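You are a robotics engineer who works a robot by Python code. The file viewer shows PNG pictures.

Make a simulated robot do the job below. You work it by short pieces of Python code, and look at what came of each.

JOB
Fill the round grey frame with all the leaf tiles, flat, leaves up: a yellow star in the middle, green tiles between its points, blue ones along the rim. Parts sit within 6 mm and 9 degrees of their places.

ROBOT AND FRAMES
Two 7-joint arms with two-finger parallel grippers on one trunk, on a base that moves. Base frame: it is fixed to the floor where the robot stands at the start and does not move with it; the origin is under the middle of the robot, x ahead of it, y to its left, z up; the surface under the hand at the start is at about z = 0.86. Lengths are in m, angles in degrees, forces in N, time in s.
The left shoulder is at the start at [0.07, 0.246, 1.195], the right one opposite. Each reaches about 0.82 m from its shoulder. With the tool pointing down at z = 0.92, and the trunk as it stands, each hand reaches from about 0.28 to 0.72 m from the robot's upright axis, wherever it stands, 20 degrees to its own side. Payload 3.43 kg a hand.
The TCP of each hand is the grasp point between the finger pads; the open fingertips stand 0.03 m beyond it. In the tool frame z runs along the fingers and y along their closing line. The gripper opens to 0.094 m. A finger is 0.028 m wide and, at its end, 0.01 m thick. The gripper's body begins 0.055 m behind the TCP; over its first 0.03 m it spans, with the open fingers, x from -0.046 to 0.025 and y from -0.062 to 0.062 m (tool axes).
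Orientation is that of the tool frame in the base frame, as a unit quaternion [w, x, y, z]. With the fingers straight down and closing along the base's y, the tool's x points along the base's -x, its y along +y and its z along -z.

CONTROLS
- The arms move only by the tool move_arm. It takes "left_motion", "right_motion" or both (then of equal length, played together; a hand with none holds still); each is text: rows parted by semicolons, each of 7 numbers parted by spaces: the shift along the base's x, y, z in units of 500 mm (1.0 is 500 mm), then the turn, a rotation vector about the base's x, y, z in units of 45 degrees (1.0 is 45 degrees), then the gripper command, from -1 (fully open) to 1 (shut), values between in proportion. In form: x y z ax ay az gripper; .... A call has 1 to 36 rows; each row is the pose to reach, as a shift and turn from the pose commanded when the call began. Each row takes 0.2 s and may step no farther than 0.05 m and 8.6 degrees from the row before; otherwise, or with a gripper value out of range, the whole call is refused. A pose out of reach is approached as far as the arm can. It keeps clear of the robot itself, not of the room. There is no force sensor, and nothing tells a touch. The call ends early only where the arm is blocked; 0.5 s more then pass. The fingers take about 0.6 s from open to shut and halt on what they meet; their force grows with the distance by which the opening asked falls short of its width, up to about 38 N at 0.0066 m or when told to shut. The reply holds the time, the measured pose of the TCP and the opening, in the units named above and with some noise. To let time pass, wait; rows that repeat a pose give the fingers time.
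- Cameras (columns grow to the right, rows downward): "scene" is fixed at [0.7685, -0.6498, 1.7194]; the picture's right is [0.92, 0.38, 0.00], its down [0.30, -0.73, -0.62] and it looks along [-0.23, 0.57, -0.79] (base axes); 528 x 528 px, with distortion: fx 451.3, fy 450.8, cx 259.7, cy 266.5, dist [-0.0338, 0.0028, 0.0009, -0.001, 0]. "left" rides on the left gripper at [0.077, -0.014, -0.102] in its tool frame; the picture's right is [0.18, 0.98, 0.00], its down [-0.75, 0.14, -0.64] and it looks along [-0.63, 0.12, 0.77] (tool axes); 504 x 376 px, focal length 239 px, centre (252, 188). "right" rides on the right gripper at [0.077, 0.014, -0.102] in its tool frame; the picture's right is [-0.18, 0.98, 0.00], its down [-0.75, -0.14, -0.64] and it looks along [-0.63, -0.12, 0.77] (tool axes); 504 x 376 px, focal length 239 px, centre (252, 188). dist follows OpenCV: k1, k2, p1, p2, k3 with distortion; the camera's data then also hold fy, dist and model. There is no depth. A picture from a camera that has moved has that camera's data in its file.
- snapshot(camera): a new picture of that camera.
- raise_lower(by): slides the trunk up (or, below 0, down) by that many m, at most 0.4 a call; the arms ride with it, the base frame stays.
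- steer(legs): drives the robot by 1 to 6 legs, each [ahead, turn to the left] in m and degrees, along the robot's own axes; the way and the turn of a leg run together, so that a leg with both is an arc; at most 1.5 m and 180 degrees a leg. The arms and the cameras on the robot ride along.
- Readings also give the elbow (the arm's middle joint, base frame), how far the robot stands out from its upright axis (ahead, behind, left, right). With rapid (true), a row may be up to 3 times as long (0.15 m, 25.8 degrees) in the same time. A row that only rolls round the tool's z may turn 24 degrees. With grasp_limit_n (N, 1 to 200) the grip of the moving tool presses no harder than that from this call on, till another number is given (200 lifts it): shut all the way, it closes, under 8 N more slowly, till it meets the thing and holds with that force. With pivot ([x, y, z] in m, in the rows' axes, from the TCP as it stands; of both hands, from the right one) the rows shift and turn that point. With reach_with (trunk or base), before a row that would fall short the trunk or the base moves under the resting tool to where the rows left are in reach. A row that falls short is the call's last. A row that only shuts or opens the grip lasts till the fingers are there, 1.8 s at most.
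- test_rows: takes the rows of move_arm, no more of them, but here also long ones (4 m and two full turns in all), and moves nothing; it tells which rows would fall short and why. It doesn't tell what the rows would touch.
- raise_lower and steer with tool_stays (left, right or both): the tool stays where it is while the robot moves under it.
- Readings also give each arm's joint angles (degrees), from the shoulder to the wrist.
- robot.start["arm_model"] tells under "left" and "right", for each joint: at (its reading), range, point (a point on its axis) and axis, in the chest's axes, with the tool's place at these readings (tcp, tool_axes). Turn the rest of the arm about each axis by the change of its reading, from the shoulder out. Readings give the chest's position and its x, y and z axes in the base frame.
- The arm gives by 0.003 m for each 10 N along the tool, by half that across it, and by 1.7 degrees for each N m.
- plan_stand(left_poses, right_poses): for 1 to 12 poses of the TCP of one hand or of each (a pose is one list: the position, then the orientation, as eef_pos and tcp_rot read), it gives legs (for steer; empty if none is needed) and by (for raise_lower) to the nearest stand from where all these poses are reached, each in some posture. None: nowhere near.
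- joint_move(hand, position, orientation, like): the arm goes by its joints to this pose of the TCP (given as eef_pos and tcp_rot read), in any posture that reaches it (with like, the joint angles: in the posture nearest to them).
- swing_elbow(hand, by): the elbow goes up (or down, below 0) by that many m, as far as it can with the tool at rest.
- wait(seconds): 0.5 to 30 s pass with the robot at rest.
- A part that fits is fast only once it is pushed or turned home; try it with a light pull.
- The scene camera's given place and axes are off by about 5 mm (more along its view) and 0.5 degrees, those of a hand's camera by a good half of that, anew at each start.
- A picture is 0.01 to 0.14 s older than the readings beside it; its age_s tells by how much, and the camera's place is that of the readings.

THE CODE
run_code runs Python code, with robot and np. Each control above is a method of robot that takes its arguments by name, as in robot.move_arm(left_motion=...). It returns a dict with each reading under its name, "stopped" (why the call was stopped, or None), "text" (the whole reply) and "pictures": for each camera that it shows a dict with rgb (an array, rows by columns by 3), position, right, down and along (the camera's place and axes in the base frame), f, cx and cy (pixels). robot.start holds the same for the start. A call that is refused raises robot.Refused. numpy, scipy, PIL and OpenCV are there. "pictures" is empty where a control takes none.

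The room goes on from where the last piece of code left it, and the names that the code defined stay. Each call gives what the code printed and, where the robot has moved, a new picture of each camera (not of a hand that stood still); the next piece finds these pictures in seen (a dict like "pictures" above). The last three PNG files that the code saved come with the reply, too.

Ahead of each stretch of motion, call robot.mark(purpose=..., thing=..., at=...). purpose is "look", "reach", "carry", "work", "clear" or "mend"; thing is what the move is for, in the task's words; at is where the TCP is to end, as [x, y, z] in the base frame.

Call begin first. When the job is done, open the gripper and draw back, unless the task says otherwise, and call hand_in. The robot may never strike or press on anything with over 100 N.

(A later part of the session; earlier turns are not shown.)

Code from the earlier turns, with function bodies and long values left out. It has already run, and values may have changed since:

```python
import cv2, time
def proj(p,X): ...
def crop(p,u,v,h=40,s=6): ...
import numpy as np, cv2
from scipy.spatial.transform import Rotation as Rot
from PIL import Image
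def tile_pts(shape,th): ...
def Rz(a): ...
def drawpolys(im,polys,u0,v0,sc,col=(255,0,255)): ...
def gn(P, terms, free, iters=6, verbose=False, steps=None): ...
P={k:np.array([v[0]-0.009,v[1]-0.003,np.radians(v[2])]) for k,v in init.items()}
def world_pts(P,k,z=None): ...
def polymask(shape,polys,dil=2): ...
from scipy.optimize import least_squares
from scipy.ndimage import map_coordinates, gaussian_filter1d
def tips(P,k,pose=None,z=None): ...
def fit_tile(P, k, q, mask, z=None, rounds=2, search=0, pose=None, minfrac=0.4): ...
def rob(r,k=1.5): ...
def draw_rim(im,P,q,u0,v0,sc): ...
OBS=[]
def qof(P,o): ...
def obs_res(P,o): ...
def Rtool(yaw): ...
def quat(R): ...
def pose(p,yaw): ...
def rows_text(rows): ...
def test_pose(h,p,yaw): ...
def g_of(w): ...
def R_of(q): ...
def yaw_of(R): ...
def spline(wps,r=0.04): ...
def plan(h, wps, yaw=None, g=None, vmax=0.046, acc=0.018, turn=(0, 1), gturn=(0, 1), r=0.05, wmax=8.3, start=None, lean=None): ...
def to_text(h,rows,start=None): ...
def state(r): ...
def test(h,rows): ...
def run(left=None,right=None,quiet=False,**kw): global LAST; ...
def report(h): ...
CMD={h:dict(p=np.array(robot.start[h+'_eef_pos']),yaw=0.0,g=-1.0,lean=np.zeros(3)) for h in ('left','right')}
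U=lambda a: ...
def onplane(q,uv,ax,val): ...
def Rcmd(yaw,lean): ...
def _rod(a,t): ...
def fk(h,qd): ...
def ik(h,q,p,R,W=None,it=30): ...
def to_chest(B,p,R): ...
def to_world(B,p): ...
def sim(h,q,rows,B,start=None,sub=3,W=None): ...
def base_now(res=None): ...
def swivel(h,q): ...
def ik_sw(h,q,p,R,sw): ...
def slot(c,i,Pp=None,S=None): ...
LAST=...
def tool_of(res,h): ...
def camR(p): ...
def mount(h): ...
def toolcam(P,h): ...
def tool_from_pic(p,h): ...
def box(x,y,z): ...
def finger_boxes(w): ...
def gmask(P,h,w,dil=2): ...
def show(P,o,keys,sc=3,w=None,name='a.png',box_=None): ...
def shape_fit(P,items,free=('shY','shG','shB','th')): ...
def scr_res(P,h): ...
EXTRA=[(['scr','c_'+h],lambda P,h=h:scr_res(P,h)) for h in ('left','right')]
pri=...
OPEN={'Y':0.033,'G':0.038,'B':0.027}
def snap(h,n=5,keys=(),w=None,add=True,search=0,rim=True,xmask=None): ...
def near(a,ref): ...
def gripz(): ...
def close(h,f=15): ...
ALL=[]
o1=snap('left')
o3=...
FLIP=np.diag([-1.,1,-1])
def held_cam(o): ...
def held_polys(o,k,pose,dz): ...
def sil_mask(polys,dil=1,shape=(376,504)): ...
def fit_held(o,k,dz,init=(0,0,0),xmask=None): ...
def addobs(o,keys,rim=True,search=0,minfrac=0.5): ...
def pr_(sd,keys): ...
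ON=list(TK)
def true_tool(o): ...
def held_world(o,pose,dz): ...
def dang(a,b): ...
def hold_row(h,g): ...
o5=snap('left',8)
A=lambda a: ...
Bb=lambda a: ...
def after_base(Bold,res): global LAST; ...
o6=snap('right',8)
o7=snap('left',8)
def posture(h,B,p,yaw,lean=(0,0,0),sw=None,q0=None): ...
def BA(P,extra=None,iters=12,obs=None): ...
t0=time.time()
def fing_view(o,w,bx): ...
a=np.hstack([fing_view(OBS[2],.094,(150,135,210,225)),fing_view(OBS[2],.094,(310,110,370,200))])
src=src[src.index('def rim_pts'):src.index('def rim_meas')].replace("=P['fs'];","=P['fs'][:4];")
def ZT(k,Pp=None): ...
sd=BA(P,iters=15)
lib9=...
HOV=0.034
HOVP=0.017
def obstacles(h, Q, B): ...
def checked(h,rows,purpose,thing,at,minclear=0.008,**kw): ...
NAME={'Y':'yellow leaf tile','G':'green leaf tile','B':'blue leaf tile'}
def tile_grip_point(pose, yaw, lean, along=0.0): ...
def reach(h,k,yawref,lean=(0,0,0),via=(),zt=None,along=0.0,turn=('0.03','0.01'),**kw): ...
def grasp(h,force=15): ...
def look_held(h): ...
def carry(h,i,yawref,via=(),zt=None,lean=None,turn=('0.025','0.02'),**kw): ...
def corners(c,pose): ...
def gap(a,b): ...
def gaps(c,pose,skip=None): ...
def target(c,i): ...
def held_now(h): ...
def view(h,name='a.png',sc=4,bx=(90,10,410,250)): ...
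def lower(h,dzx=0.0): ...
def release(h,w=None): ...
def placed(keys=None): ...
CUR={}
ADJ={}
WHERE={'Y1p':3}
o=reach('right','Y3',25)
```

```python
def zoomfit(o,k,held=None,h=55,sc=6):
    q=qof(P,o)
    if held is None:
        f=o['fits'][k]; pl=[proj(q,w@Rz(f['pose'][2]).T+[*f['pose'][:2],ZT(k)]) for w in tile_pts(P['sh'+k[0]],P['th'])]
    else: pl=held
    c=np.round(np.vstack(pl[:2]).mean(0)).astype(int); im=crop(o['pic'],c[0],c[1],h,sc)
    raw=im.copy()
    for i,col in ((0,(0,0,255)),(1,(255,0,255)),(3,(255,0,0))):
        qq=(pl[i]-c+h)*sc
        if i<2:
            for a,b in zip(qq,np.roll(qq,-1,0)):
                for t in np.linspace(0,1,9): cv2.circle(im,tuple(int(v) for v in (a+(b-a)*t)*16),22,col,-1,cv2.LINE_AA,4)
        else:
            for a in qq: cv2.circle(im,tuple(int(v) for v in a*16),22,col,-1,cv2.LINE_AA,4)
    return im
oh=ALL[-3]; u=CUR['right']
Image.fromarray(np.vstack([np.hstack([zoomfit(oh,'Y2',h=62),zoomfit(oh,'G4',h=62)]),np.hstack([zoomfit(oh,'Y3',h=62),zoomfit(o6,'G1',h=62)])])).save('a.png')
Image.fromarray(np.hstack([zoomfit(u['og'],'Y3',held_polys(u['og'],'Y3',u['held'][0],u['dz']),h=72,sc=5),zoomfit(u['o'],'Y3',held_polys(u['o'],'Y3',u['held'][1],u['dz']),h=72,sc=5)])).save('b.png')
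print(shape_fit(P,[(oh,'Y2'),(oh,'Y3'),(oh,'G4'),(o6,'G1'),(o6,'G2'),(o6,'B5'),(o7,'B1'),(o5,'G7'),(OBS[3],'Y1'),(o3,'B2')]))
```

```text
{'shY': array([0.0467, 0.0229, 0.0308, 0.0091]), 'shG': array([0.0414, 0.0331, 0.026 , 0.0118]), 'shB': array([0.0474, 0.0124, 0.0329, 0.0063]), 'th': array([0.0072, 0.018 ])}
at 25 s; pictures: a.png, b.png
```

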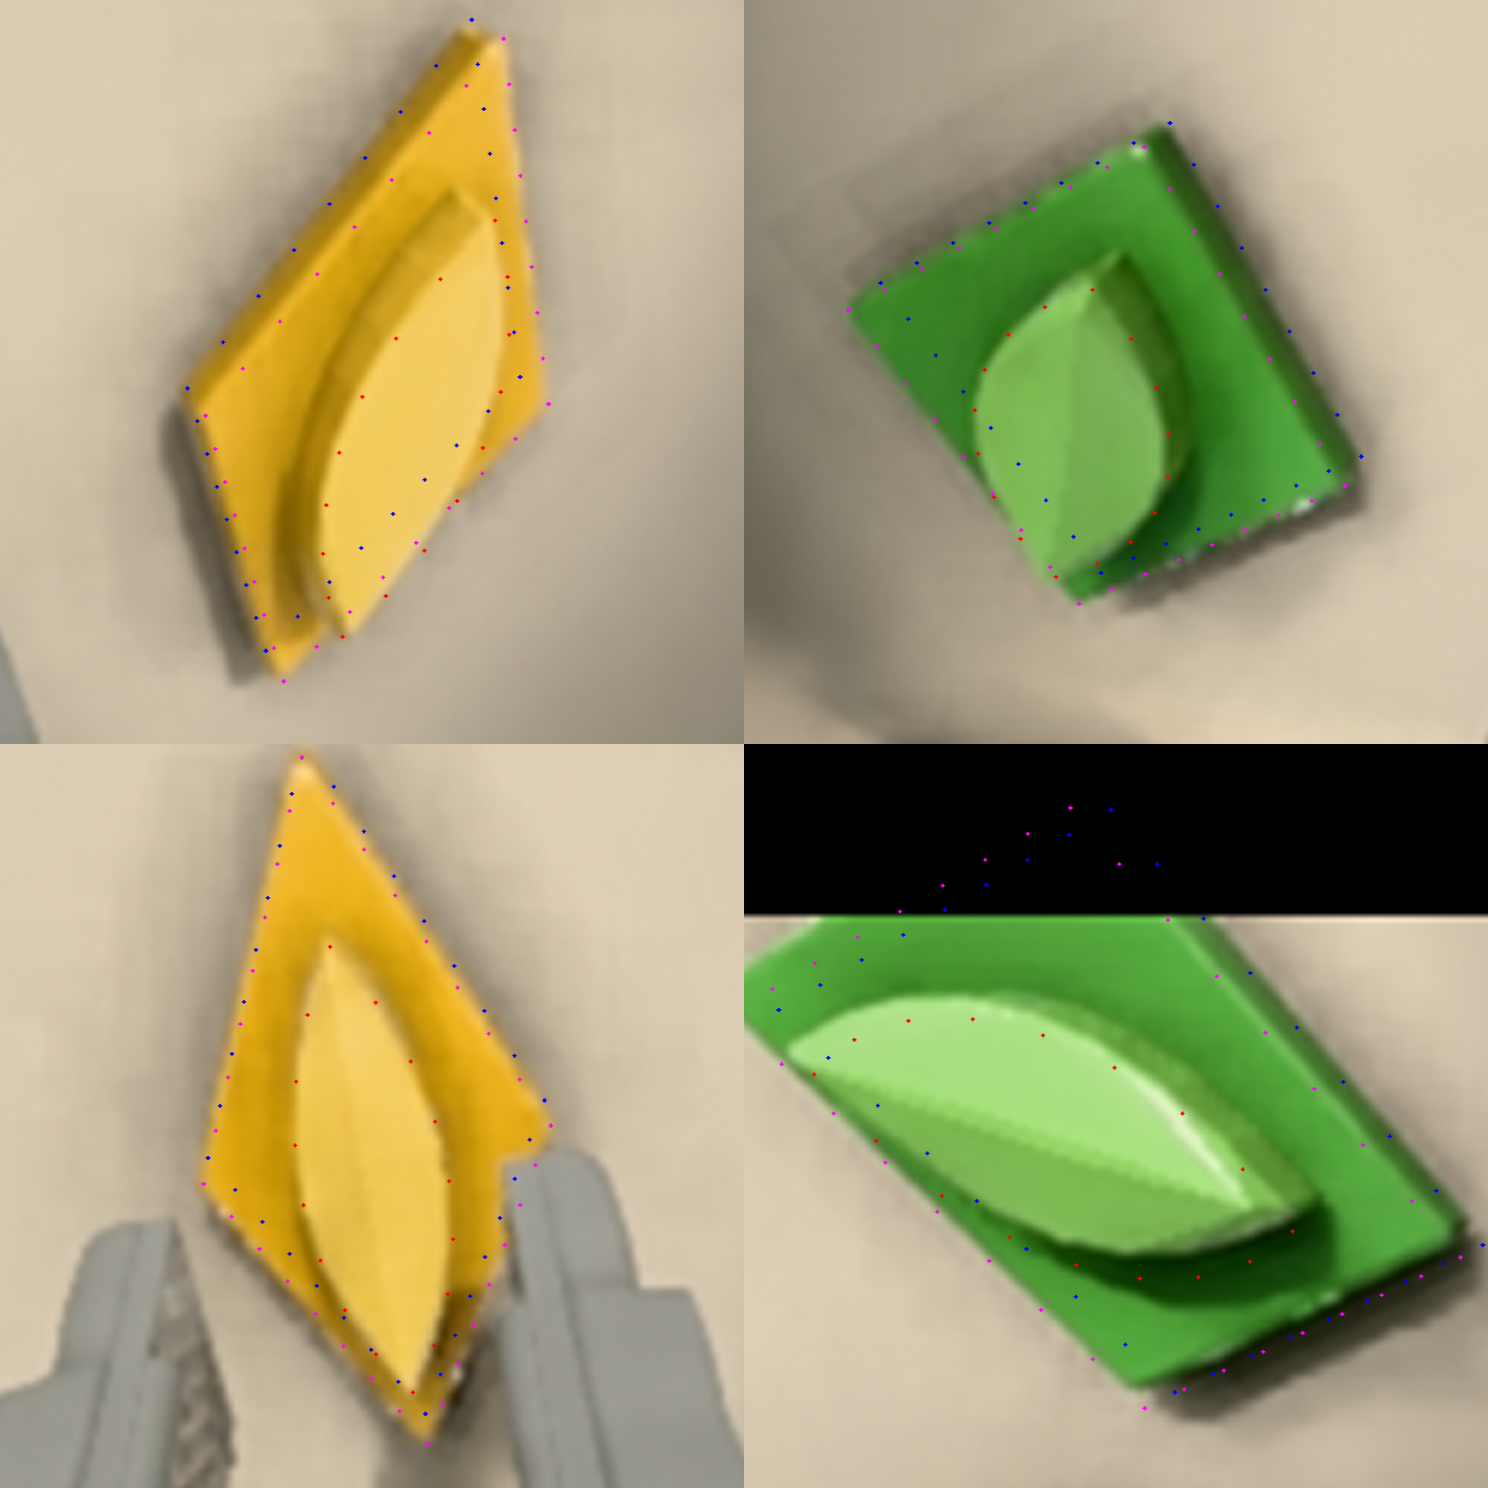

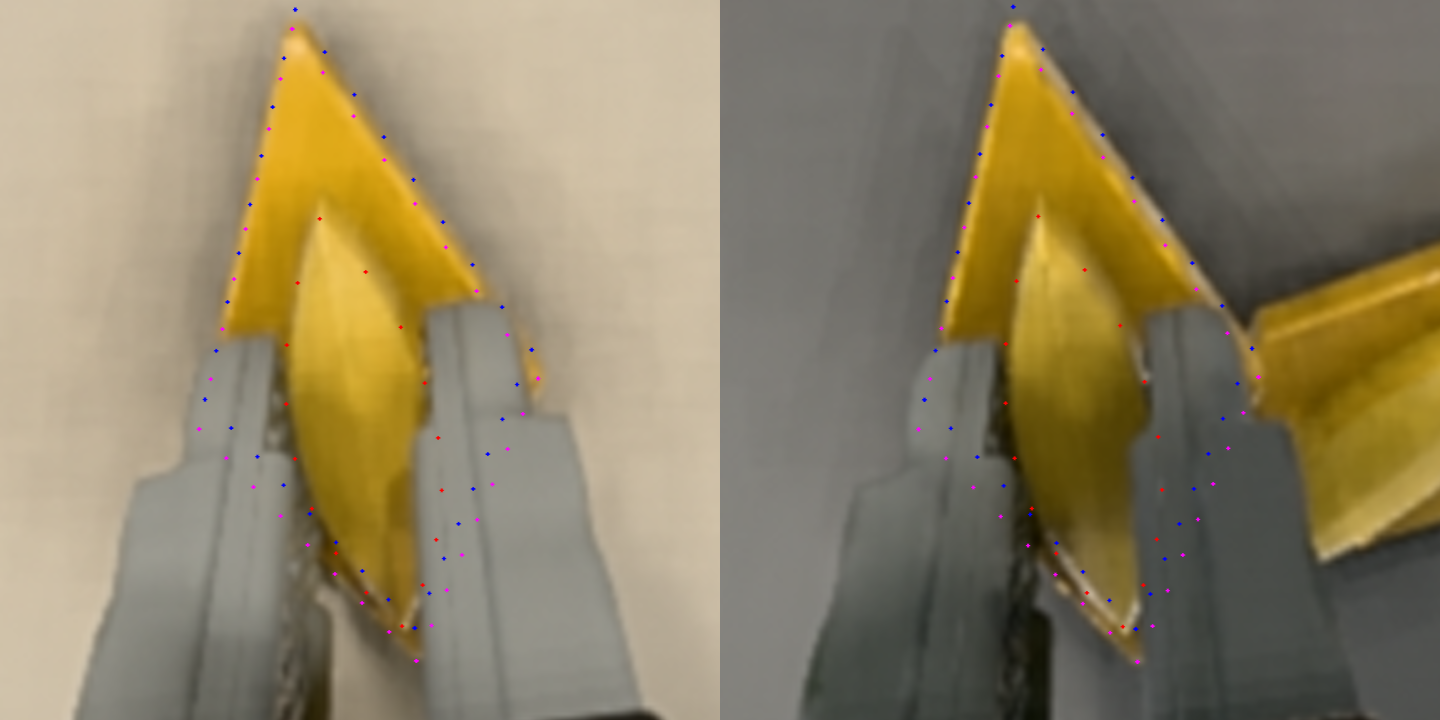

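```python
def prof(o,k,ei,rng=9):
    f=fit_tile(P,k,qof(P,o),o['mask']); q=qof(P,o); W=[w@Rz(f['pose'][2]).T+[*f['pose'][:2],ZT(k)] for w in tile_pts(P['sh'+k[0]],P['th'])]
    a,b=W[0][ei],W[0][(ei+1)%4]; zs=np.arange(-0.004,0.0121,0.0005); out=[]
    for z in zs:
        X=a+(b-a)*np.linspace(.2,.8,20)[:,None]+[0,0,z]; uv=proj(q,X); out.append([map_coordinates(o['pic']['rgb'][...,c],[uv[:,1],uv[:,0]],order=1).mean() for c in range(3)])
    n=np.cross(b-a,[0,0,1]); n/=np.linalg.norm(n); v=q['position']-(a+b)/2
    return zs,np.array(out),(v@n)/v[2]
for o,k in [(oh,'Y2'),(oh,'G4'),(o6,'G2'),(o6,'G1'),(o5,'G7'),(OBS[3],'G6'),(o3,'B2'),(o6,'B5')]:
    for ei in range(4):
        zs,I,fac=prof(o,k,ei)
        if fac>0.45 and I.min()>1:
            g=np.linalg.norm(np.gradient(I,axis=0),axis=1); pk=[(round(zs[i]*1e3,1),int(g[i])) for i in range(1,len(g)-1) if g[i]>=g[i-1] and g[i]>g[i+1] and g[i]>3]
            print(k,ei,round(fac,2),[(float(a),b) for a,b in pk])
```

```text
Y2 2 0.62 [(-0.5, 10), (6.5, 14), (9.5, 4)]
G4 1 0.62 [(0.0, 14), (7.5, 9)]
G2 1 0.83 [(0.0, 14), (8.0, 8)]
G1 2 0.46 [(-0.5, 14), (6.5, 10), (10.5, 4)]
G7 2 1.21 [(-0.5, 12), (7.5, 5)]
G6 1 0.96 [(-0.5, 29), (7.0, 17), (9.0, 13)]
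B2 2 1.09 [(-0.5, 29), (2.5, 5), (7.0, 5), (9.0, 3)]
B2 3 1.56 [(-1.0, 36), (7.0, 13), (9.0, 13), (11.5, 13)]
B5 2 1.16 [(-0.5, 15), (7.0, 8), (9.5, 8)]
B5 3 0.74 [(-0.5, 10), (4.0, 3), (9.0, 3)]
at 25 s; pictures: none, as the robot has not moved
```

```python
lower('right'); pr_(BA(P,iters=2),['z0','F','fs'])
```

```text
right t 26.1 pos [0.477, -0.0104, 0.9171] err mm [ 1.2 -1.7  1.8] deg [-0.29  0.14 -0.  ] w 0.0173 
   q [119.1, 38.8, 44.4, 128.7, -69.1, -66.0, 79.0] elbow [0.4975, -0.2876, 1.2898] out [0.417, 0.272, 0.311, 0.489] chest [0.0839, -0.0014, 1.1942]
  held [-0.8 -0.8 -0.4] rms 9.9 seen ['Y1p'] rim 40 n [-0.1  0.5 -0.  -0.5 -0.1 -0. ] res 0.38
  off target mm,deg [-0.2 -0.3 -0.2] height 0.3 gaps now {'Y1p': 2.3} at target {'Y1p': 2.1}
   z0 [859.6] [1.9]
   F [514.7  20.  227.6] [0.6 0.2 2.7]
   fs [124.7 140.1  14.3   7.5  15.9] [0.2 0.2 0.3 0.2 0.5]
at 26 s; pictures: scene, right, a.png
```

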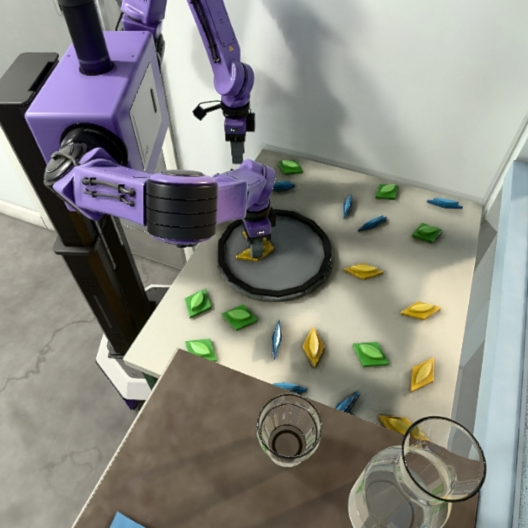

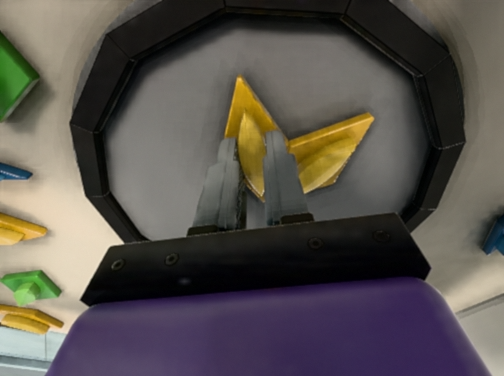

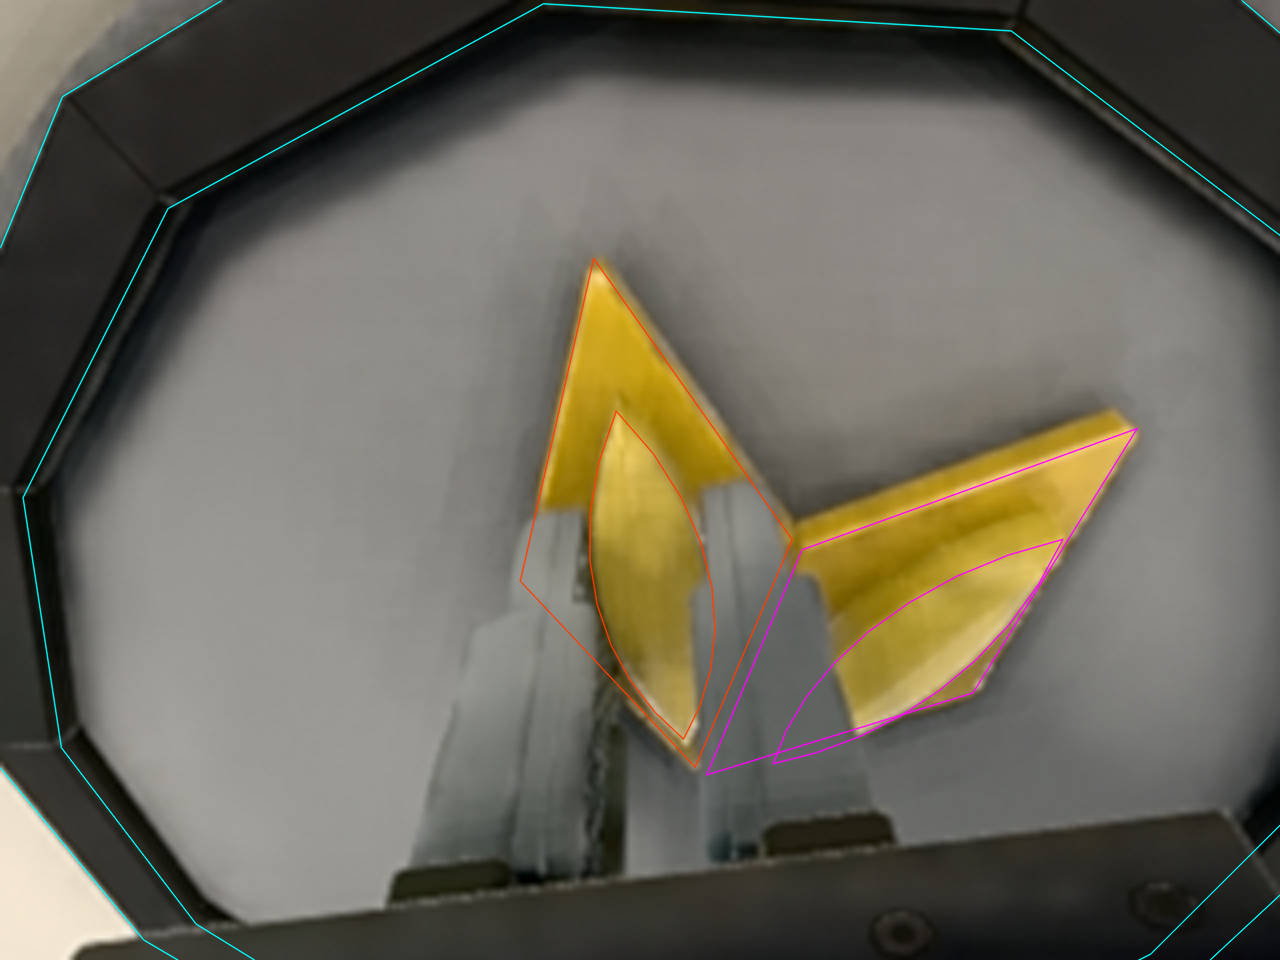

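```python
release('right'); reach('right','Y2',16); grasp('right'); carry('right',5,90);
```

```text
Y3p slot 4 off [0.6 0.3 0.2] {'Y1p': 2.0}
reach 9 rows; sim end [102.  20.  53.  62. -40. -80.  59.] clear wall,counter,glass [0.311, 0.188, 0.196] 
right t 29.1 pos [0.7328, 0.0472, 0.9346] err mm [ 0.  -1.6  1.3] deg [-0.07  0.45  0.27] w 0.0334 
   q [102.3, 20.1, 52.6, 61.9, -39.1, -80.6, 58.5] elbow [0.5226, -0.1868, 1.24] out [0.687, 0.272, 0.311, 0.404] chest [0.0839, -0.0009, 1.196]
  seen ['Y2'] moved mm [-0.2 -0.1  0.1] n [ 0.3  0.2  0.1 -0.2  0.2  0.1]
  correction mm [  1.    0.8 -33.9] deg -0.1 true z - cmd 0.8
right t 31.7 pos [0.7352, 0.0493, 0.9004] err mm [ 1.4 -0.3  1.1] deg [ 0.1   0.13 -0.11] w 0.0173 
   q [98.7, 18.4, 51.2, 59.1, -40.5, -76.5, 56.6] elbow [0.5229, -0.1764, 1.2207] out [0.688, 0.272, 0.311, 0.395] chest [0.0836, -0.0008, 1.196]
  held [-1.  -0.6  1. ] rms 10.9
carry 12 rows; sim end [114.  49.  51. 125. -67. -77.  23.] clear wall,counter,glass [0.31, 0.147, 0.166] 
right t 34.6 pos [0.5159, -0.0288, 0.9317] err mm [ 1.7 -0.2 -0.6] deg [0.   0.   0.19] w 0.0173 
   q [113.5, 49.9, 52.3, 125.6, -66.8, -77.6, 23.1] elbow [0.4881, -0.3364, 1.2575] out [0.449, 0.272, 0.311, 0.528] chest [0.0838, 0.0009, 1.1935]
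  held [-1.7 -1.   0.5] rms 12.6 seen ['Y1p', 'Y3p'] rim 51 n [-0.1 -0.9  0.1  0.6  0.2  0.1] res 0.39
  off target mm,deg [ 2.1 -1.4 -0.1] height 16.8 gaps now {'Y1p': 5.4, 'Y3p': 4.2} at target {'Y1p': 3.5, 'Y3p': 1.8}
at 35 s; pictures: scene, right, a.png
```

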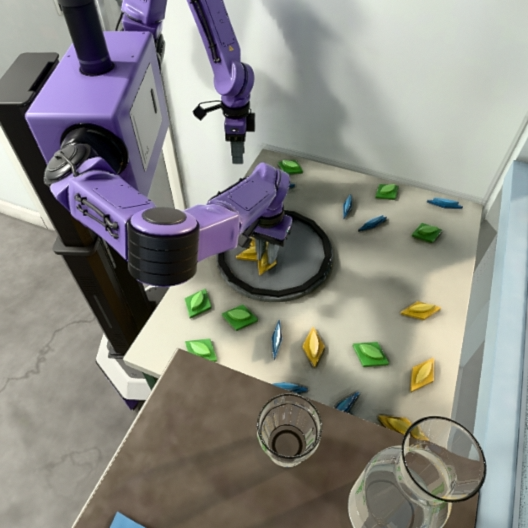

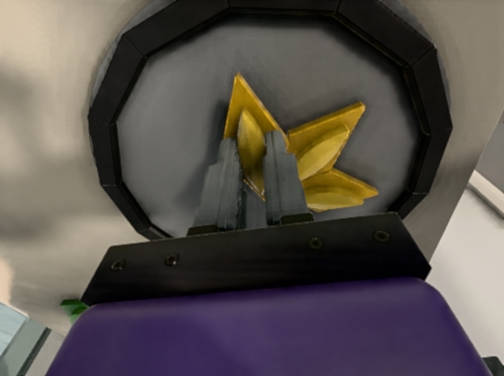

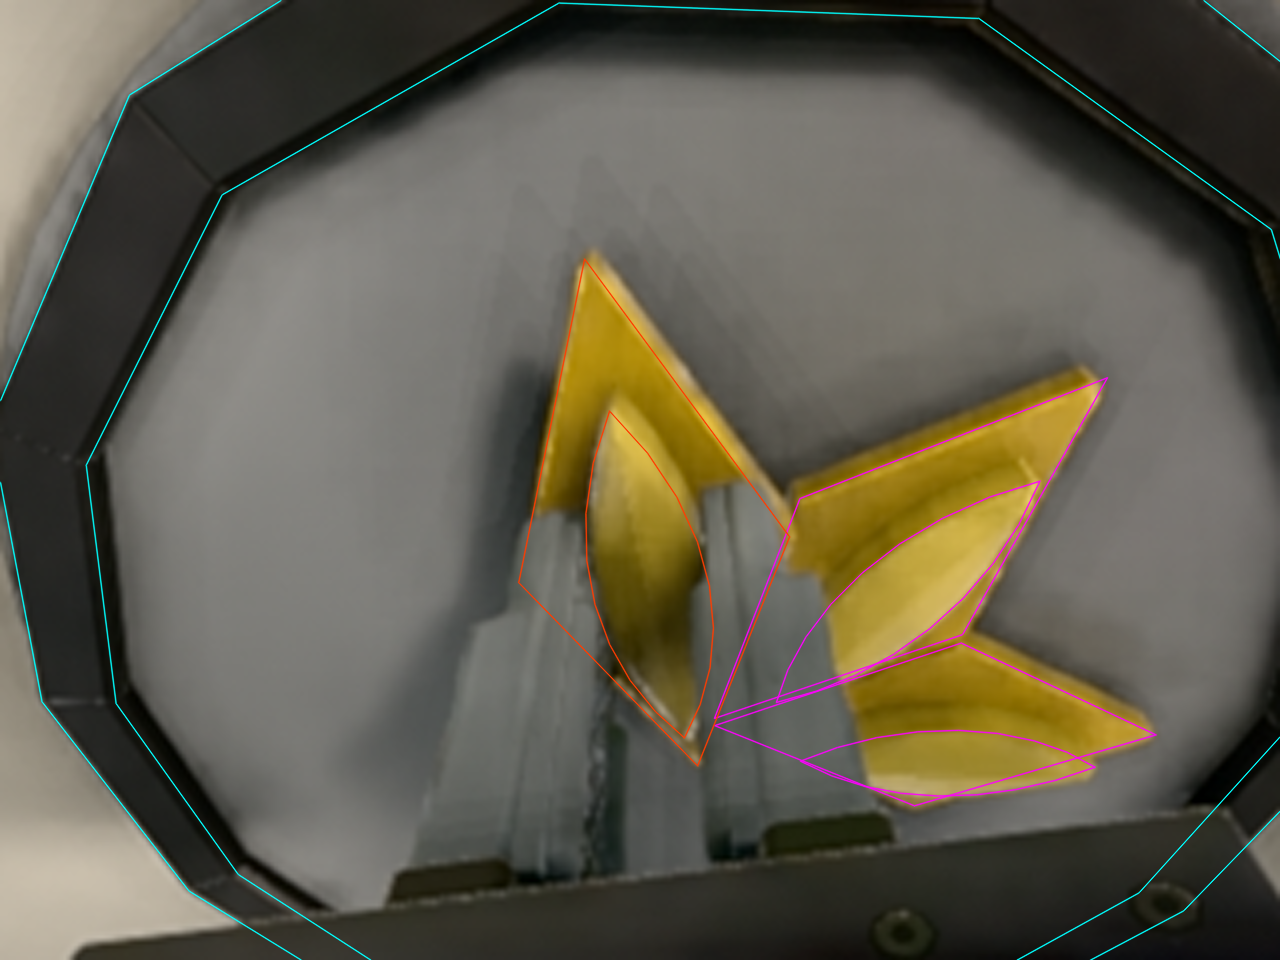

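```python
placed()
HELD={}
def put(h,**kw):
    lower(h,**kw); u=CUR[h]; hw,zb=held_now(h); s=target(u['k'][0],u['slot']); HELD[u['k']+'p']=(h,hw.copy(),CMD[h]['yaw'],np.array(u['held']))
    assert np.linalg.norm((hw-s)[:2])<0.002 and zb-ZT('p')<0.0025,'not seated'
    release(h)
put('right'); reach('right','Y4',110); grasp('right'); carry('right',6,141); placed()
```

```text
Y1p slot 3 off [1.  0.1 0.2] {'Y3p': 1.9}
   Y3p slot 4 off [0.4 0.2 0.3] {'Y1p': 1.9}
right t 36.0 pos [0.5127, -0.0286, 0.916] err mm [ 0.6 -1.4  0.5] deg [0.   0.   0.08] w 0.0173 
   q [109.9, 49.3, 52.4, 124.8, -70.5, -76.1, 23.9] elbow [0.4937, -0.3318, 1.2496] out [0.447, 0.272, 0.311, 0.526] chest [0.0851, -0.0004, 1.1974]
  held [-1.9 -0.9  0.6] rms 10.7 seen ['Y3p'] rim 46 n [ 0.4  0.2  0.6 -0.3  0.6  0.2] res 0.27
  off target mm,deg [ 0.1 -1.9 -0.4] height -0.0 gaps now {'Y1p': 5.4, 'Y3p': 2.6} at target {'Y1p': 3.5, 'Y3p': 1.8}
   Y2p slot 5 off [ 0.5 -1.6 -0.2] {'Y1p': 5.2, 'Y3p': 2.9}
reach 9 rows; sim end [109.  67.  55.  97. -60. -85. -38.] clear wall,counter,glass [0.387, 0.068, 0.113] 
right t 38.9 pos [0.6869, -0.1898, 0.9337] err mm [ 0.7 -2.   0.2] deg [ 0.06 -0.32  0.32] w 0.0331 
   q [108.5, 66.8, 55.5, 97.0, -60.2, -85.3, -38.6] elbow [0.4484, -0.403, 1.2254] out [0.562, 0.272, 0.31, 0.575] chest [0.0852, -0.0005, 1.1974]
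  seen ['Y4', 'G4', 'B5'] moved mm [0.1 0.1 0.1] n [-0.  -0.2  0.1  0.5 -0.7 -0.2]
  correction mm [ -1.6   1.9 -34. ] deg -0.1 true z - cmd -0.1
right t 41.7 pos [0.6844, -0.1869, 0.901] err mm [-0.2 -0.9  1.5] deg [-0.07 -0.09  0.01] w 0.0172 
   q [105.0, 65.0, 53.9, 95.7, -63.2, -79.3, -39.8] elbow [0.454, -0.3961, 1.2174] out [0.561, 0.272, 0.311, 0.571] chest [0.0846, -0.0004, 1.1973]
  held [1.3 0.9 1.8] rms 20.1
carry 9 rows; sim end [107.  47.  59. 116. -65. -81. -31.] clear wall,counter,glass [0.365, 0.07, 0.115] 
right t 44.2 pos [0.5548, -0.011, 0.9323] err mm [-0.2 -0.1 -0.3] deg [-0.19 -0.18 -0.09] w 0.0171 
   q [107.8, 46.9, 58.1, 116.0, -64.0, -80.9, -31.2] elbow [0.5003, -0.3183, 1.2449] out [0.493, 0.272, 0.311, 0.515] chest [0.0853, 0.0001, 1.1942]
  held [0.4 0.8 1.1] rms 16.6 seen ['Y3p', 'Y2p'] rim 38 n [-0.4 -0.7 -0.7  0.3 -0.5 -0.5] res 0.7
  off target mm,deg [ 1.6 -1.4 -0.5] height 15.5 gaps now {'Y1p': 4.6, 'Y3p': 5.7, 'Y2p': 3.0} at target {'Y1p': 3.1, 'Y3p': 3.5, 'Y2p': 2.1}
   Y1p slot 3 off [1.  0.2 0.2] {'Y3p': 1.7, 'Y2p': 5.0}
   Y3p slot 4 off [0.4 0.3 0.4] {'Y1p': 1.7, 'Y2p': 2.8}
   Y2p slot 5 off [ 0.5 -1.4 -0.2] {'Y1p': 5.0, 'Y3p': 2.8}
at 44 s; pictures: scene, right, a.png
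```

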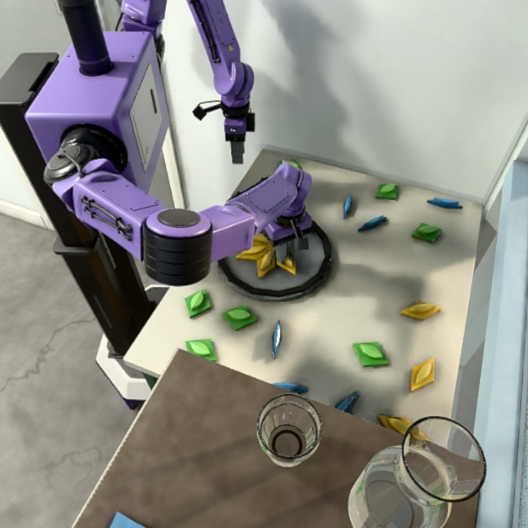

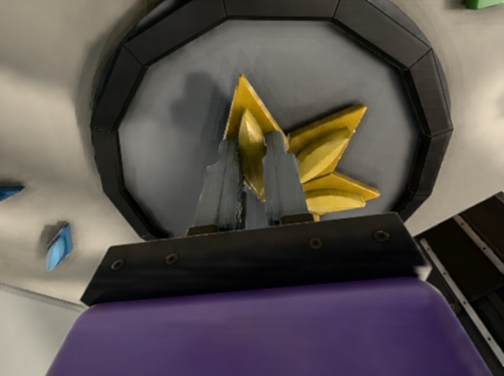

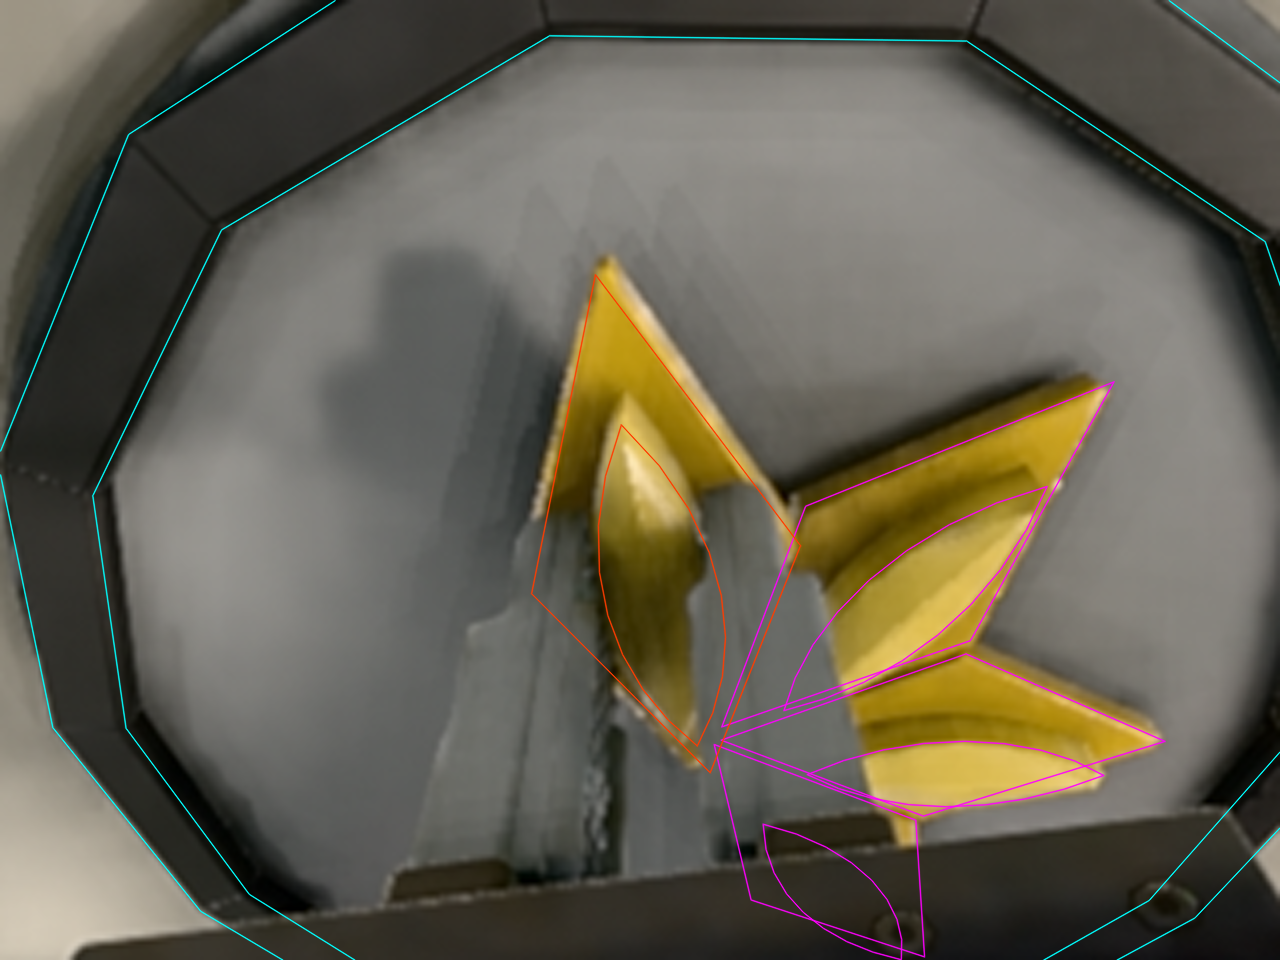

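```python
lib10 = r'''
def edge_pts(c,q,pose,z):
    # sample points of the rhomb's outline as seen from q: local xyz, local direction
    A,Bb=P['sh'+c][:2]; V=np.array([[A,0,0],[0,Bb,0],[-A,0,0],[0,-Bb,0]]); R=Rz(pose[2]); cam=R.T@(q['position']-[pose[0],pose[1],z]); out=[]
    for i in range(4):
        a,b=V[i],V[(i+1)%4]; e=(b-a)/np.linalg.norm(b-a); n=np.array([e[1],-e[0],0]); zz=0.0003 if (cam-a)@n>0 else P['th'][0]-0.0003
        for t in np.linspace(0.1,0.9,11): out.append([*(a+(b-a)*t+[0,0,zz]),*e,*n,i])
    return np.array(out)
def edge_meas(c,q,pose,z,mask,rng=2.5):
    S=edge_pts(c,q,pose,z); R=Rz(pose[2]); T=np.array([pose[0],pose[1],z]); img=q['rgb']; Hh,W=img.shape[:2]; out=[]
    lf=tile_pts(P['sh'+c],P['th']); lp=np.vstack([proj(q,w@R.T+T) for w in lf[2:]])
    m=mask|polymask(mask.shape,[cv2.convexHull(lp.astype(np.float32))[:,0]],0)
    for r in S:
        X=R@r[:3]+T
        if (X-q['position'])@q['along']<0.04: continue
        uv=proj(q,X); e=proj(q,X+0.001*(R@r[3:6]))-uv; e/=np.linalg.norm(e); n=np.array([-e[1],e[0]])
        if (proj(q,X+0.001*(R@r[6:9]))-uv)@n<0: n=-n
        s=np.arange(-rng-2,rng+2.01,0.25); pts=uv+s[None,:,None]*n+np.arange(-2.5,2.6,1.25)[:,None,None]*e
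        if pts.min()<1 or pts[...,0].max()>W-2 or pts[...,1].max()>Hh-2: continue
        core=pts[1:4,np.abs(s)<=1.6]
        if m[np.round(core[...,1]).astype(int),np.round(core[...,0]).astype(int)].any(): continue
        pr=np.stack([map_coordinates(img[...,ch],[pts[...,1],pts[...,0]],order=1).mean(0) for ch in range(3)],1)
        d=gaussian_filter1d(pr,1.6,axis=0,order=1,mode='nearest')*4; g=np.linalg.norm(d,axis=1)
        pk=[i for i in range(1,len(s)-1) if g[i]>=g[i-1] and g[i]>g[i+1] and abs(s[i])<=rng and g[i]>max(10,0.4*g[np.abs(s)<=rng].max())]
        pk=[i for i in pk if not m[int(round(pts[2,i,1])),int(round(pts[2,i,0]))]]
        if not pk: continue
        i=pk[-1]; o=0.5*(g[i-1]-g[i+1])/(g[i-1]-2*g[i]+g[i+1]); out.append([*r[:3],*(uv+(s[i]+0.25*o)*n),*n,r[9]])
    return np.array(out).reshape(-1,8)
def edge_res(q,pose,z,M): return ((proj(q,M[:,:3]@Rz(pose[2]).T+[pose[0],pose[1],z])-M[:,3:5])*M[:,5:7]).sum(1)
def edge_fit(c,q,pose,z,mask,prior=None,psig=(0.003,0.003,0.05)):
    p=np.array(pose,float); prior=p.copy() if prior is None else np.array(prior,float)
    for rng in (3.5,2.5,2.0):
        M=edge_meas(c,q,p,z,mask,rng)
        if len(M)<6: return None
        r=least_squares(lambda x:np.r_[rob(edge_res(q,x,z,M)/0.5,0.8),(x-prior)/psig],p,x_scale=[.001,.001,.02]); p=r.x
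    rr=edge_res(q,p,z,M); C=np.linalg.inv(r.jac.T@r.jac)
    return dict(pose=p,n=[int((M[:,7]==i).sum()) for i in range(4)],res=[round(float(np.median(rr[M[:,7]==i])),2) if (M[:,7]==i).any() else None for i in range(4)],rms=rr.std(),sd=np.sqrt(np.diag(C)),M=M)
'''
open('lib10.py','w').write(lib10); exec(lib10)
ims=[]
for o in ALL:
    if o['w']<0.02:
        dzz=-0.0402 if o['cam']=='right' else -0.0405
        f=edge_fit('Y',held_cam(o),(0,0,0),dzz,gmask(P,o['cam'],o['w'],1))
        print(o['id'],o['cam'],round(o['cmd']['p'][2],3),np.round(f['pose']*[1e3,1e3,57.3],2),f['n'],f['res'],round(f['rms'],2),np.round(f['sd']*[1e3,1e3,57.3],2))
        im=zoomfit(o,'Y1',held_polys(o,'Y1',f['pose'],dzz),h=72,sc=5); c=np.round(np.vstack(held_polys(o,'Y1',f['pose'],dzz)[:2]).mean(0)).astype(int)
        for uv in f['M'][:,3:5]: cv2.circle(im,tuple(int(v) for v in (uv-c+72)*5*16),30,(0,255,0),-1,cv2.LINE_AA,4)
        ims.append(im[:,150:620])
Image.fromarray(np.vstack([np.hstack(ims[-6:-3]),np.hstack(ims[-3:])])).save('a.png')
for o,k in [(oh,'Y2'),(oh,'Y3'),(oh,'G4'),(o6,'G2'),(o5,'G7'),(OBS[3],'Y1'),(o1,'Y1'),(o7,'B1'),(o6,'B5')]:
    f=edge_fit(k[0],qof(P,o),P[k],ZT(k),o['mask']); print(k,np.round((f['pose']-P[k])*[1e3,1e3,57.3],2),f['n'],f['res'],round(f['rms'],2))
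```

```text
6 left 0.901 [-3.27  0.53  0.54] [3, 10, 10, 1] [-0.6, 0.01, -0.07, -1.27] 0.46 [0.2  0.14 0.35]
7 left 0.943 [-3.59  0.17 -0.04] [3, 10, 10, 1] [-2.08, -0.05, -0.02, -0.36] 0.67 [0.18 0.14 0.31]
8 left 0.915 [-3.62  0.25  0.11] [4, 10, 10, 1] [-2.07, -0.02, -0.08, -0.47] 0.76 [0.18 0.14 0.33]
14 right 0.899 [ 0.42 -1.   -0.23] [1, 9, 9, 2] [0.7, -0.04, 0.04, -0.06] 0.2 [0.2  0.14 0.3 ]
15 right 0.932 [-1.28 -0.56 -0.77] [1, 9, 9, 2] [0.46, -0.12, 0.02, -1.17] 0.44 [0.23 0.21 0.43]
16 right 0.915 [-1.11 -0.65 -0.81] [0, 9, 9, 3] [None, -0.19, -0.02, -1.19] 0.48 [0.24 0.23 0.49]
19 right 0.899 [-0.34 -0.96  1.52] [0, 9, 8, 2] [None, -0.01, -0.01, 0.01] 0.18 [0.22 0.15 0.31]
20 right 0.932 [-2.36 -0.85 -0.02] [1, 9, 9, 2] [2.07, -0.27, 0.03, -0.64] 0.61 [0.24 0.22 0.47]
21 right 0.915 [-2.37 -0.61  0.66] [0, 9, 9, 2] [None, -0.05, -0.0, -1.22] 0.38 [0.2  0.22 0.46]
24 right 0.899 [-1.61 -0.65 -1.63] [1, 9, 9, 2] [-1.48, -0.03, -0.02, -0.61] 0.39 [0.21 0.18 0.36]
25 right 0.933 [-1.67 -0.53 -1.75] [1, 9, 9, 2] [-1.15, -0.2, -0.12, -1.12] 0.7 [0.25 0.21 0.49]
Y2 [-0.67 -0.02 -0.06] [3, 11, 11, 11] [-0.7, 0.09, -0.05, 0.13] 0.53
Y3 [ 0.3  -0.1   0.17] [6, 11, 11, 11] [-1.17, -0.15, -0.08, -0.18] 0.42
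G4 [0.06 0.23 0.34] [11, 11, 11, 5] [-0.32, -0.11, -0.26, -0.69] 0.47
G2 [-0.02  0.16 -0.23] [11, 11, 11, 4] [-0.62, -0.08, -0.15, -0.64] 0.32
G7 [-4.72 -2.92  0.11] [0, 8, 11, 11] [None, -0.11, -0.08, -0.01] 0.44
Y1 [-0.23  0.5  -0.14] [11, 11, 11, 11] [-0.96, -0.5, -0.33, -1.17] 0.39
Y1 [-0.55  0.84 -0.27] [5, 9, 9, 7] [-1.0, -0.17, -0.27, -1.18] 0.67
B1 [-6.91 -3.4   1.8 ] [3, 10, 9, 0] [0.02, -0.31, -0.25, None] 0.75
B5 [-1.22  1.43 -0.12] [2, 3, 11, 11] [-1.18, -0.53, -0.08, -0.02] 0.32
at 44 s; pictures: a.png
```

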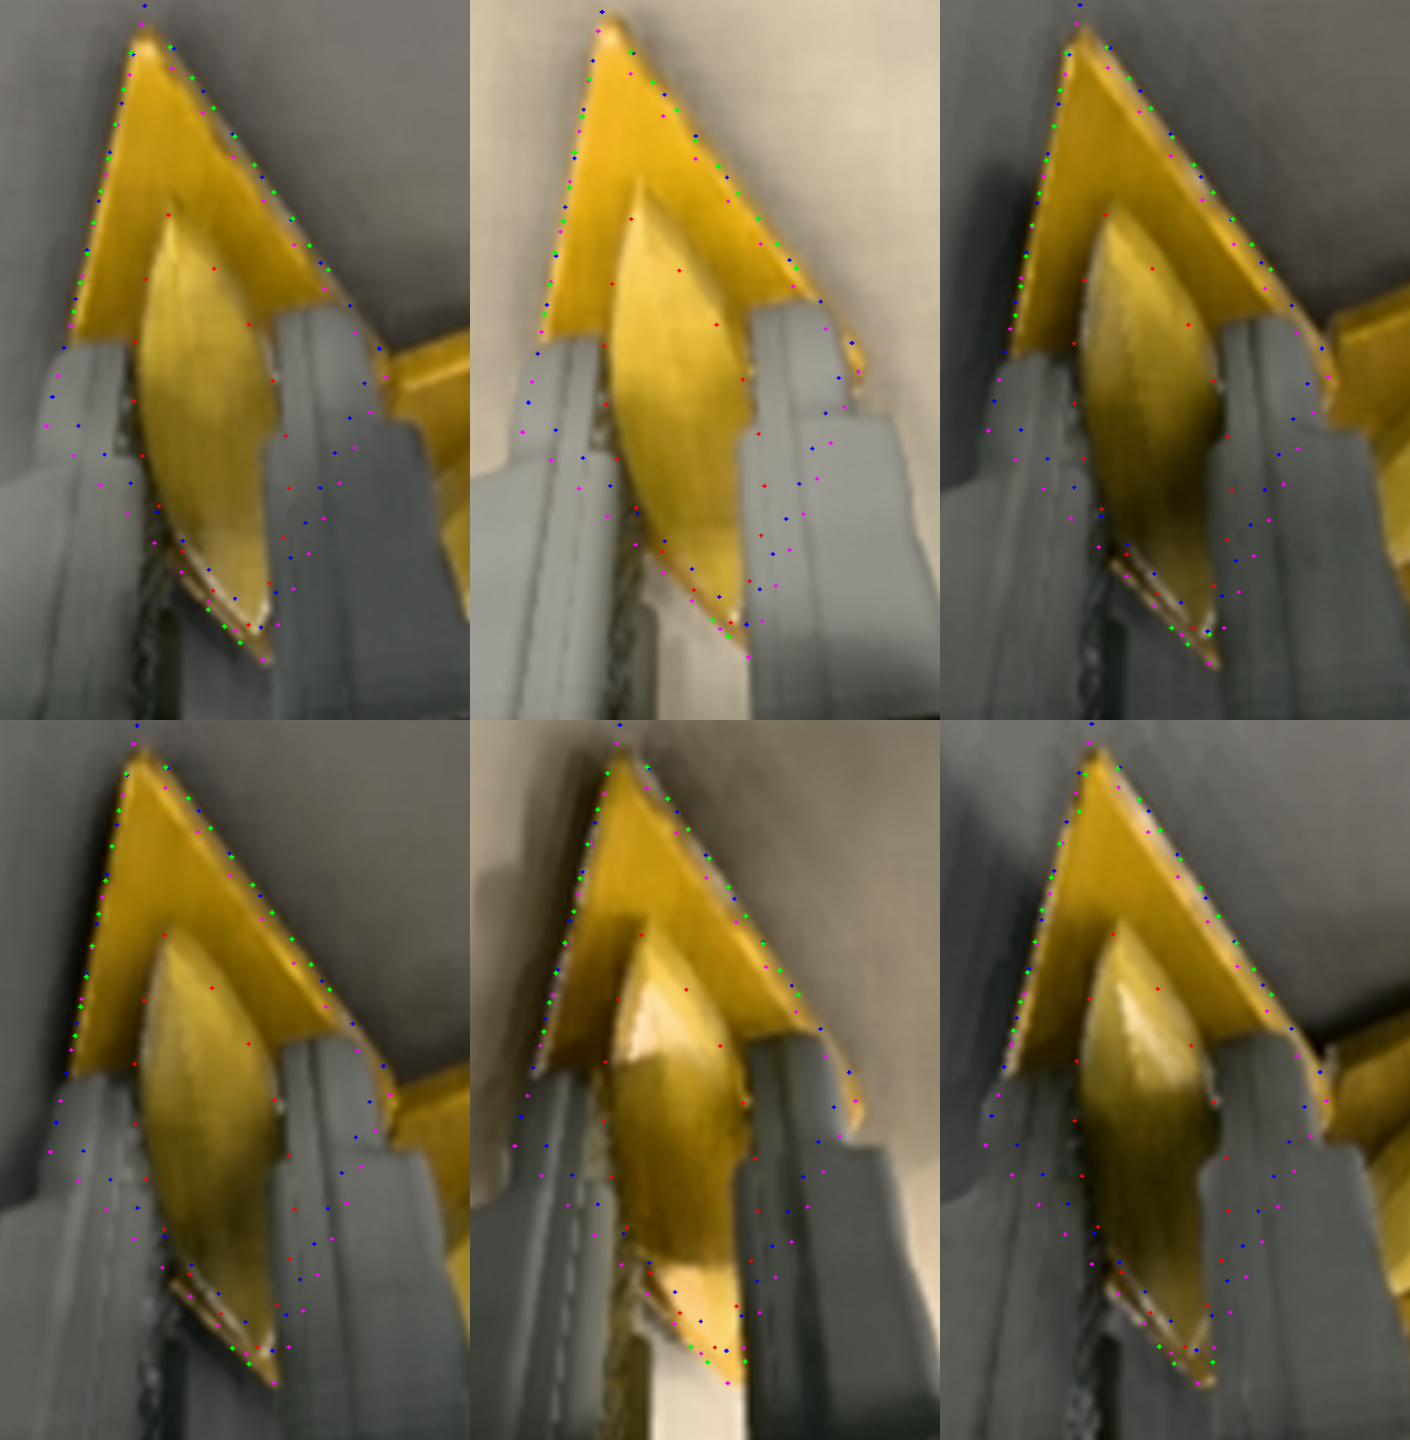

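```python
lib11 = r'''
def edge_fit(c,q,pose,z,mask,prior=None,psig=(0.003,0.003,0.05),d0=0.5):
    p=np.r_[pose,d0]; prior=np.r_[pose if prior is None else prior,d0]; ps=np.r_[psig,0.6]
    for rng in (3.5,2.5,2.2):
        M=edge_meas(c,q,p,z,mask,rng)
        if len(M)<6: return None
        r=least_squares(lambda x:np.r_[rob((edge_res(q,x,z,M)+x[3])/0.7,0.8),(x-prior)/ps],p,x_scale=[.001,.001,.02,1]); p=r.x
    rr=edge_res(q,p,z,M)+p[3]; C=np.linalg.inv(r.jac.T@r.jac)
    return dict(pose=p[:3],d=p[3],n=[int((M[:,7]==i).sum()) for i in range(4)],rms=rr.std(),sd=np.sqrt(np.diag(C))[:3],M=M)
def fit_held2(o,u,init,xmask=None):
    m=gmask(P,o['cam'],o['w'],1)
    if xmask is not None: m=m|xmask
    f=edge_fit(u['k'][0],held_cam(o),init,u['dz'],m,prior=[u['pre'][0],init[1],init[2]],psig=(u.get('sx',0.0004),0.002,0.06))
    return f
def grasp(h,force=15):
    u=CUR[h]; k=u['k']; o=u['o']; c=CMD[h]; assert k in o['tiles'],'tile not seen'
    f=fit_tile(P,k,qof(P,o),o['mask']); t,R=true_tool(o)
    dyaw=np.degrees(Rot.from_matrix(R@Rcmd(c['yaw'],c['lean']).T).as_rotvec())[2]
    yaw=near(np.degrees(f['pose'][2])-dyaw,c['yaw']); g=tile_grip_point(f['pose'],yaw,c['lean'],u['along']); g[:2]-=0.7*(t-c['p'])[:2]
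    print('  correction mm',np.round((g-c['p'])*1e3,1),'deg',round(yaw-c['yaw'],1),'true z - cmd',round((t-c['p'])[2]*1e3,1))
    assert np.linalg.norm((g-c['p'])[:2])<0.008
    rows=plan(h,[g+[0,0,0.016],g],yaw=yaw,turn=(0,0.5),acc=0.008,r=0.012)
    robot.mark(purpose='reach',thing=NAME[k[0]],at=[float(v) for v in g]); run(**{h:rows},quiet=True)
    o1=snap(h); u['zg']=g[2]; u['dz']=P['z0'][0]-g[2]-(o1['err'][2]+(t-c['p'])[2])/3
    Rl=Rot.from_rotvec(np.radians(c['lean'])).as_matrix()@FLIP; init=Rl@np.array([0,0,0.026]); init=np.array([init[0]-u['along'],init[1],0])
    f1=fit_held(o1,k,u['dz'],init=init); f2=edge_fit(k[0],held_cam(o1),init,u['dz'],gmask(P,h,o1['w'],1))
    print('  before closing: colour',np.round(f1['pose']*[1e3,1e3,57.3],1),'edges',np.round(f2['pose']*[1e3,1e3,57.3],1),f2['n'],round(f2['d'],2),'expected',np.round(init*1e3,1))
    u['pre']=np.median([f1['pose'],f2['pose'],init],0); assert abs(u['pre'][1]-init[1])<0.004
    close(h,force); report(h); o2=snap(h)
    f=fit_held2(o2,u,[u['pre'][0],init[1],u['pre'][2]]); u['held']=[f['pose']]; u['og']=o2; u['op']=o1; ON.remove(k)
    print('  held',np.round(f['pose']*[1e3,1e3,57.3],1),f['n'],'rms',round(f['rms'],2),'d',round(f['d'],2))
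    w=LAST[h+'_grip_width']; assert abs(w-2*P['sh'+k[0]][3]+0.001)<0.003,'width'
def look_held(h):
    u=CUR[h]; k=u['k']; o=snap(h,6); q=qof(P,o); xm=np.zeros_like(o['mask']); pl=held_polys(o,k,u['held'][-1],u['dz'])
    for j in ON:
        W=world_pts(P,j,ZT(j))
        if j.endswith('p') and j[0]==k[0] and ((W[0]-q['position'])@q['along']).min()>0.04: xm|=sil_mask([proj(q,a) for a in W],1)
    f=fit_held2(o,u,u['held'][-1],xmask=xm); u['held'].append(f['pose'])
    o['mask']|=sil_mask(held_polys(o,k,f['pose'],u['dz']),2)
    addobs(o,[j for j in ON if np.linalg.norm(P[j][:2]-CMD[h]['p'][:2])<0.16]); sd=BA(P,iters=4); u['o']=o
    print('  held',np.round(f['pose']*[1e3,1e3,57.3],1),f['n'],'rms',round(f['rms'],2),'d',round(f['d'],2),'seen',list(o['tiles']),'rim',len(o['rim']),'n',np.round(P['n%d'%o['id']]*1e3,1),'res',round(np.sqrt(np.mean(obs_res(P,o)**2)),2))
    return o
'''
open('lib11.py','w').write(lib11); exec(lib11)
for o in ALL:
    if o['w']<0.02 or o['id'] in (5,17,22):
        dzz=-0.0402 if o['cam']=='right' else -0.0405
        f=edge_fit('Y',held_cam(o),(0,0,0),dzz,gmask(P,o['cam'],o['w'],1))
        print(o['id'],o['cam'],o['w'],round(o['cmd']['p'][2],3),np.round(f['pose']*[1e3,1e3,57.3],2),f['n'],round(f['d'],2),round(f['rms'],2),np.round(f['sd']*[1e3,1e3,57.3],2))
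u=CUR['right']; u['pre']=np.array([0.,0,0]); u['sx']=0.0008
u['held']=[fit_held2(o,u,[0,-0.0005,-0.02])['pose'] for o in (u['og'],u['o'])]; print(u['held'],u['dz']); view('right')
```

```text
5 left 0.0333 0.901 [-2.1  -0.48 -0.24] [7, 9, 9, 7] 0.75 0.48 [0.27 0.13 0.28]
6 left 0.0173 0.901 [-2.58  0.4   0.15] [4, 9, 9, 1] 0.53 0.54 [0.34 0.15 0.31]
7 left 0.0172 0.943 [-2.2   0.28  0.22] [3, 9, 9, 0] 1.03 0.14 [0.56 0.24 0.52]
8 left 0.0172 0.915 [-2.23  0.31  0.24] [3, 9, 9, 0] 1.03 0.13 [0.56 0.24 0.52]
14 right 0.0174 0.899 [ 0.53 -1.   -0.23] [1, 8, 8, 2] 0.08 0.22 [0.51 0.23 0.47]
15 right 0.0173 0.932 [ 0.11 -0.34 -0.28] [0, 9, 9, 4] 1.0 0.13 [0.55 0.25 0.52]
16 right 0.0173 0.915 [ 0.09 -0.48 -0.41] [0, 9, 9, 3] 0.9 0.4 [0.58 0.27 0.55]
17 right 0.0334 0.915 [0.71 0.19 0.86] [7, 9, 9, 6] 1.3 0.61 [0.28 0.15 0.31]
19 right 0.0173 0.899 [-0.04 -0.86  1.69] [0, 9, 8, 1] 0.23 0.27 [0.73 0.31 0.64]
20 right 0.0173 0.932 [-1.16 -0.43  0.82] [0, 9, 9, 2] 0.9 0.15 [0.59 0.27 0.56]
21 right 0.0173 0.915 [-1.28 -0.44  0.96] [0, 9, 9, 2] 0.82 0.1 [0.58 0.25 0.52]
22 right 0.0331 0.915 [ 0.23 -0.38  2.69] [7, 9, 4, 7] 1.48 0.57 [0.32 0.17 0.33]
24 right 0.0172 0.899 [-0.74 -0.52 -1.28] [1, 9, 9, 4] 0.66 0.21 [0.39 0.18 0.36]
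25 right 0.0171 0.933 [-0.69 -0.49 -1.62] [1, 9, 9, 3] 0.75 0.41 [0.39 0.16 0.37]
[array([-0.0008, -0.0004, -0.0206]), array([-0.0007, -0.0004, -0.0267])] -0.03956604282254578
  off target mm,deg [ 3.7 -1.5 -3.3] height 15.5 gaps now {'Y2p': 4.4} at target {'Y1p': 3.1, 'Y3p': 3.5, 'Y2p': 2.1}
at 44 s; pictures: a.png
```

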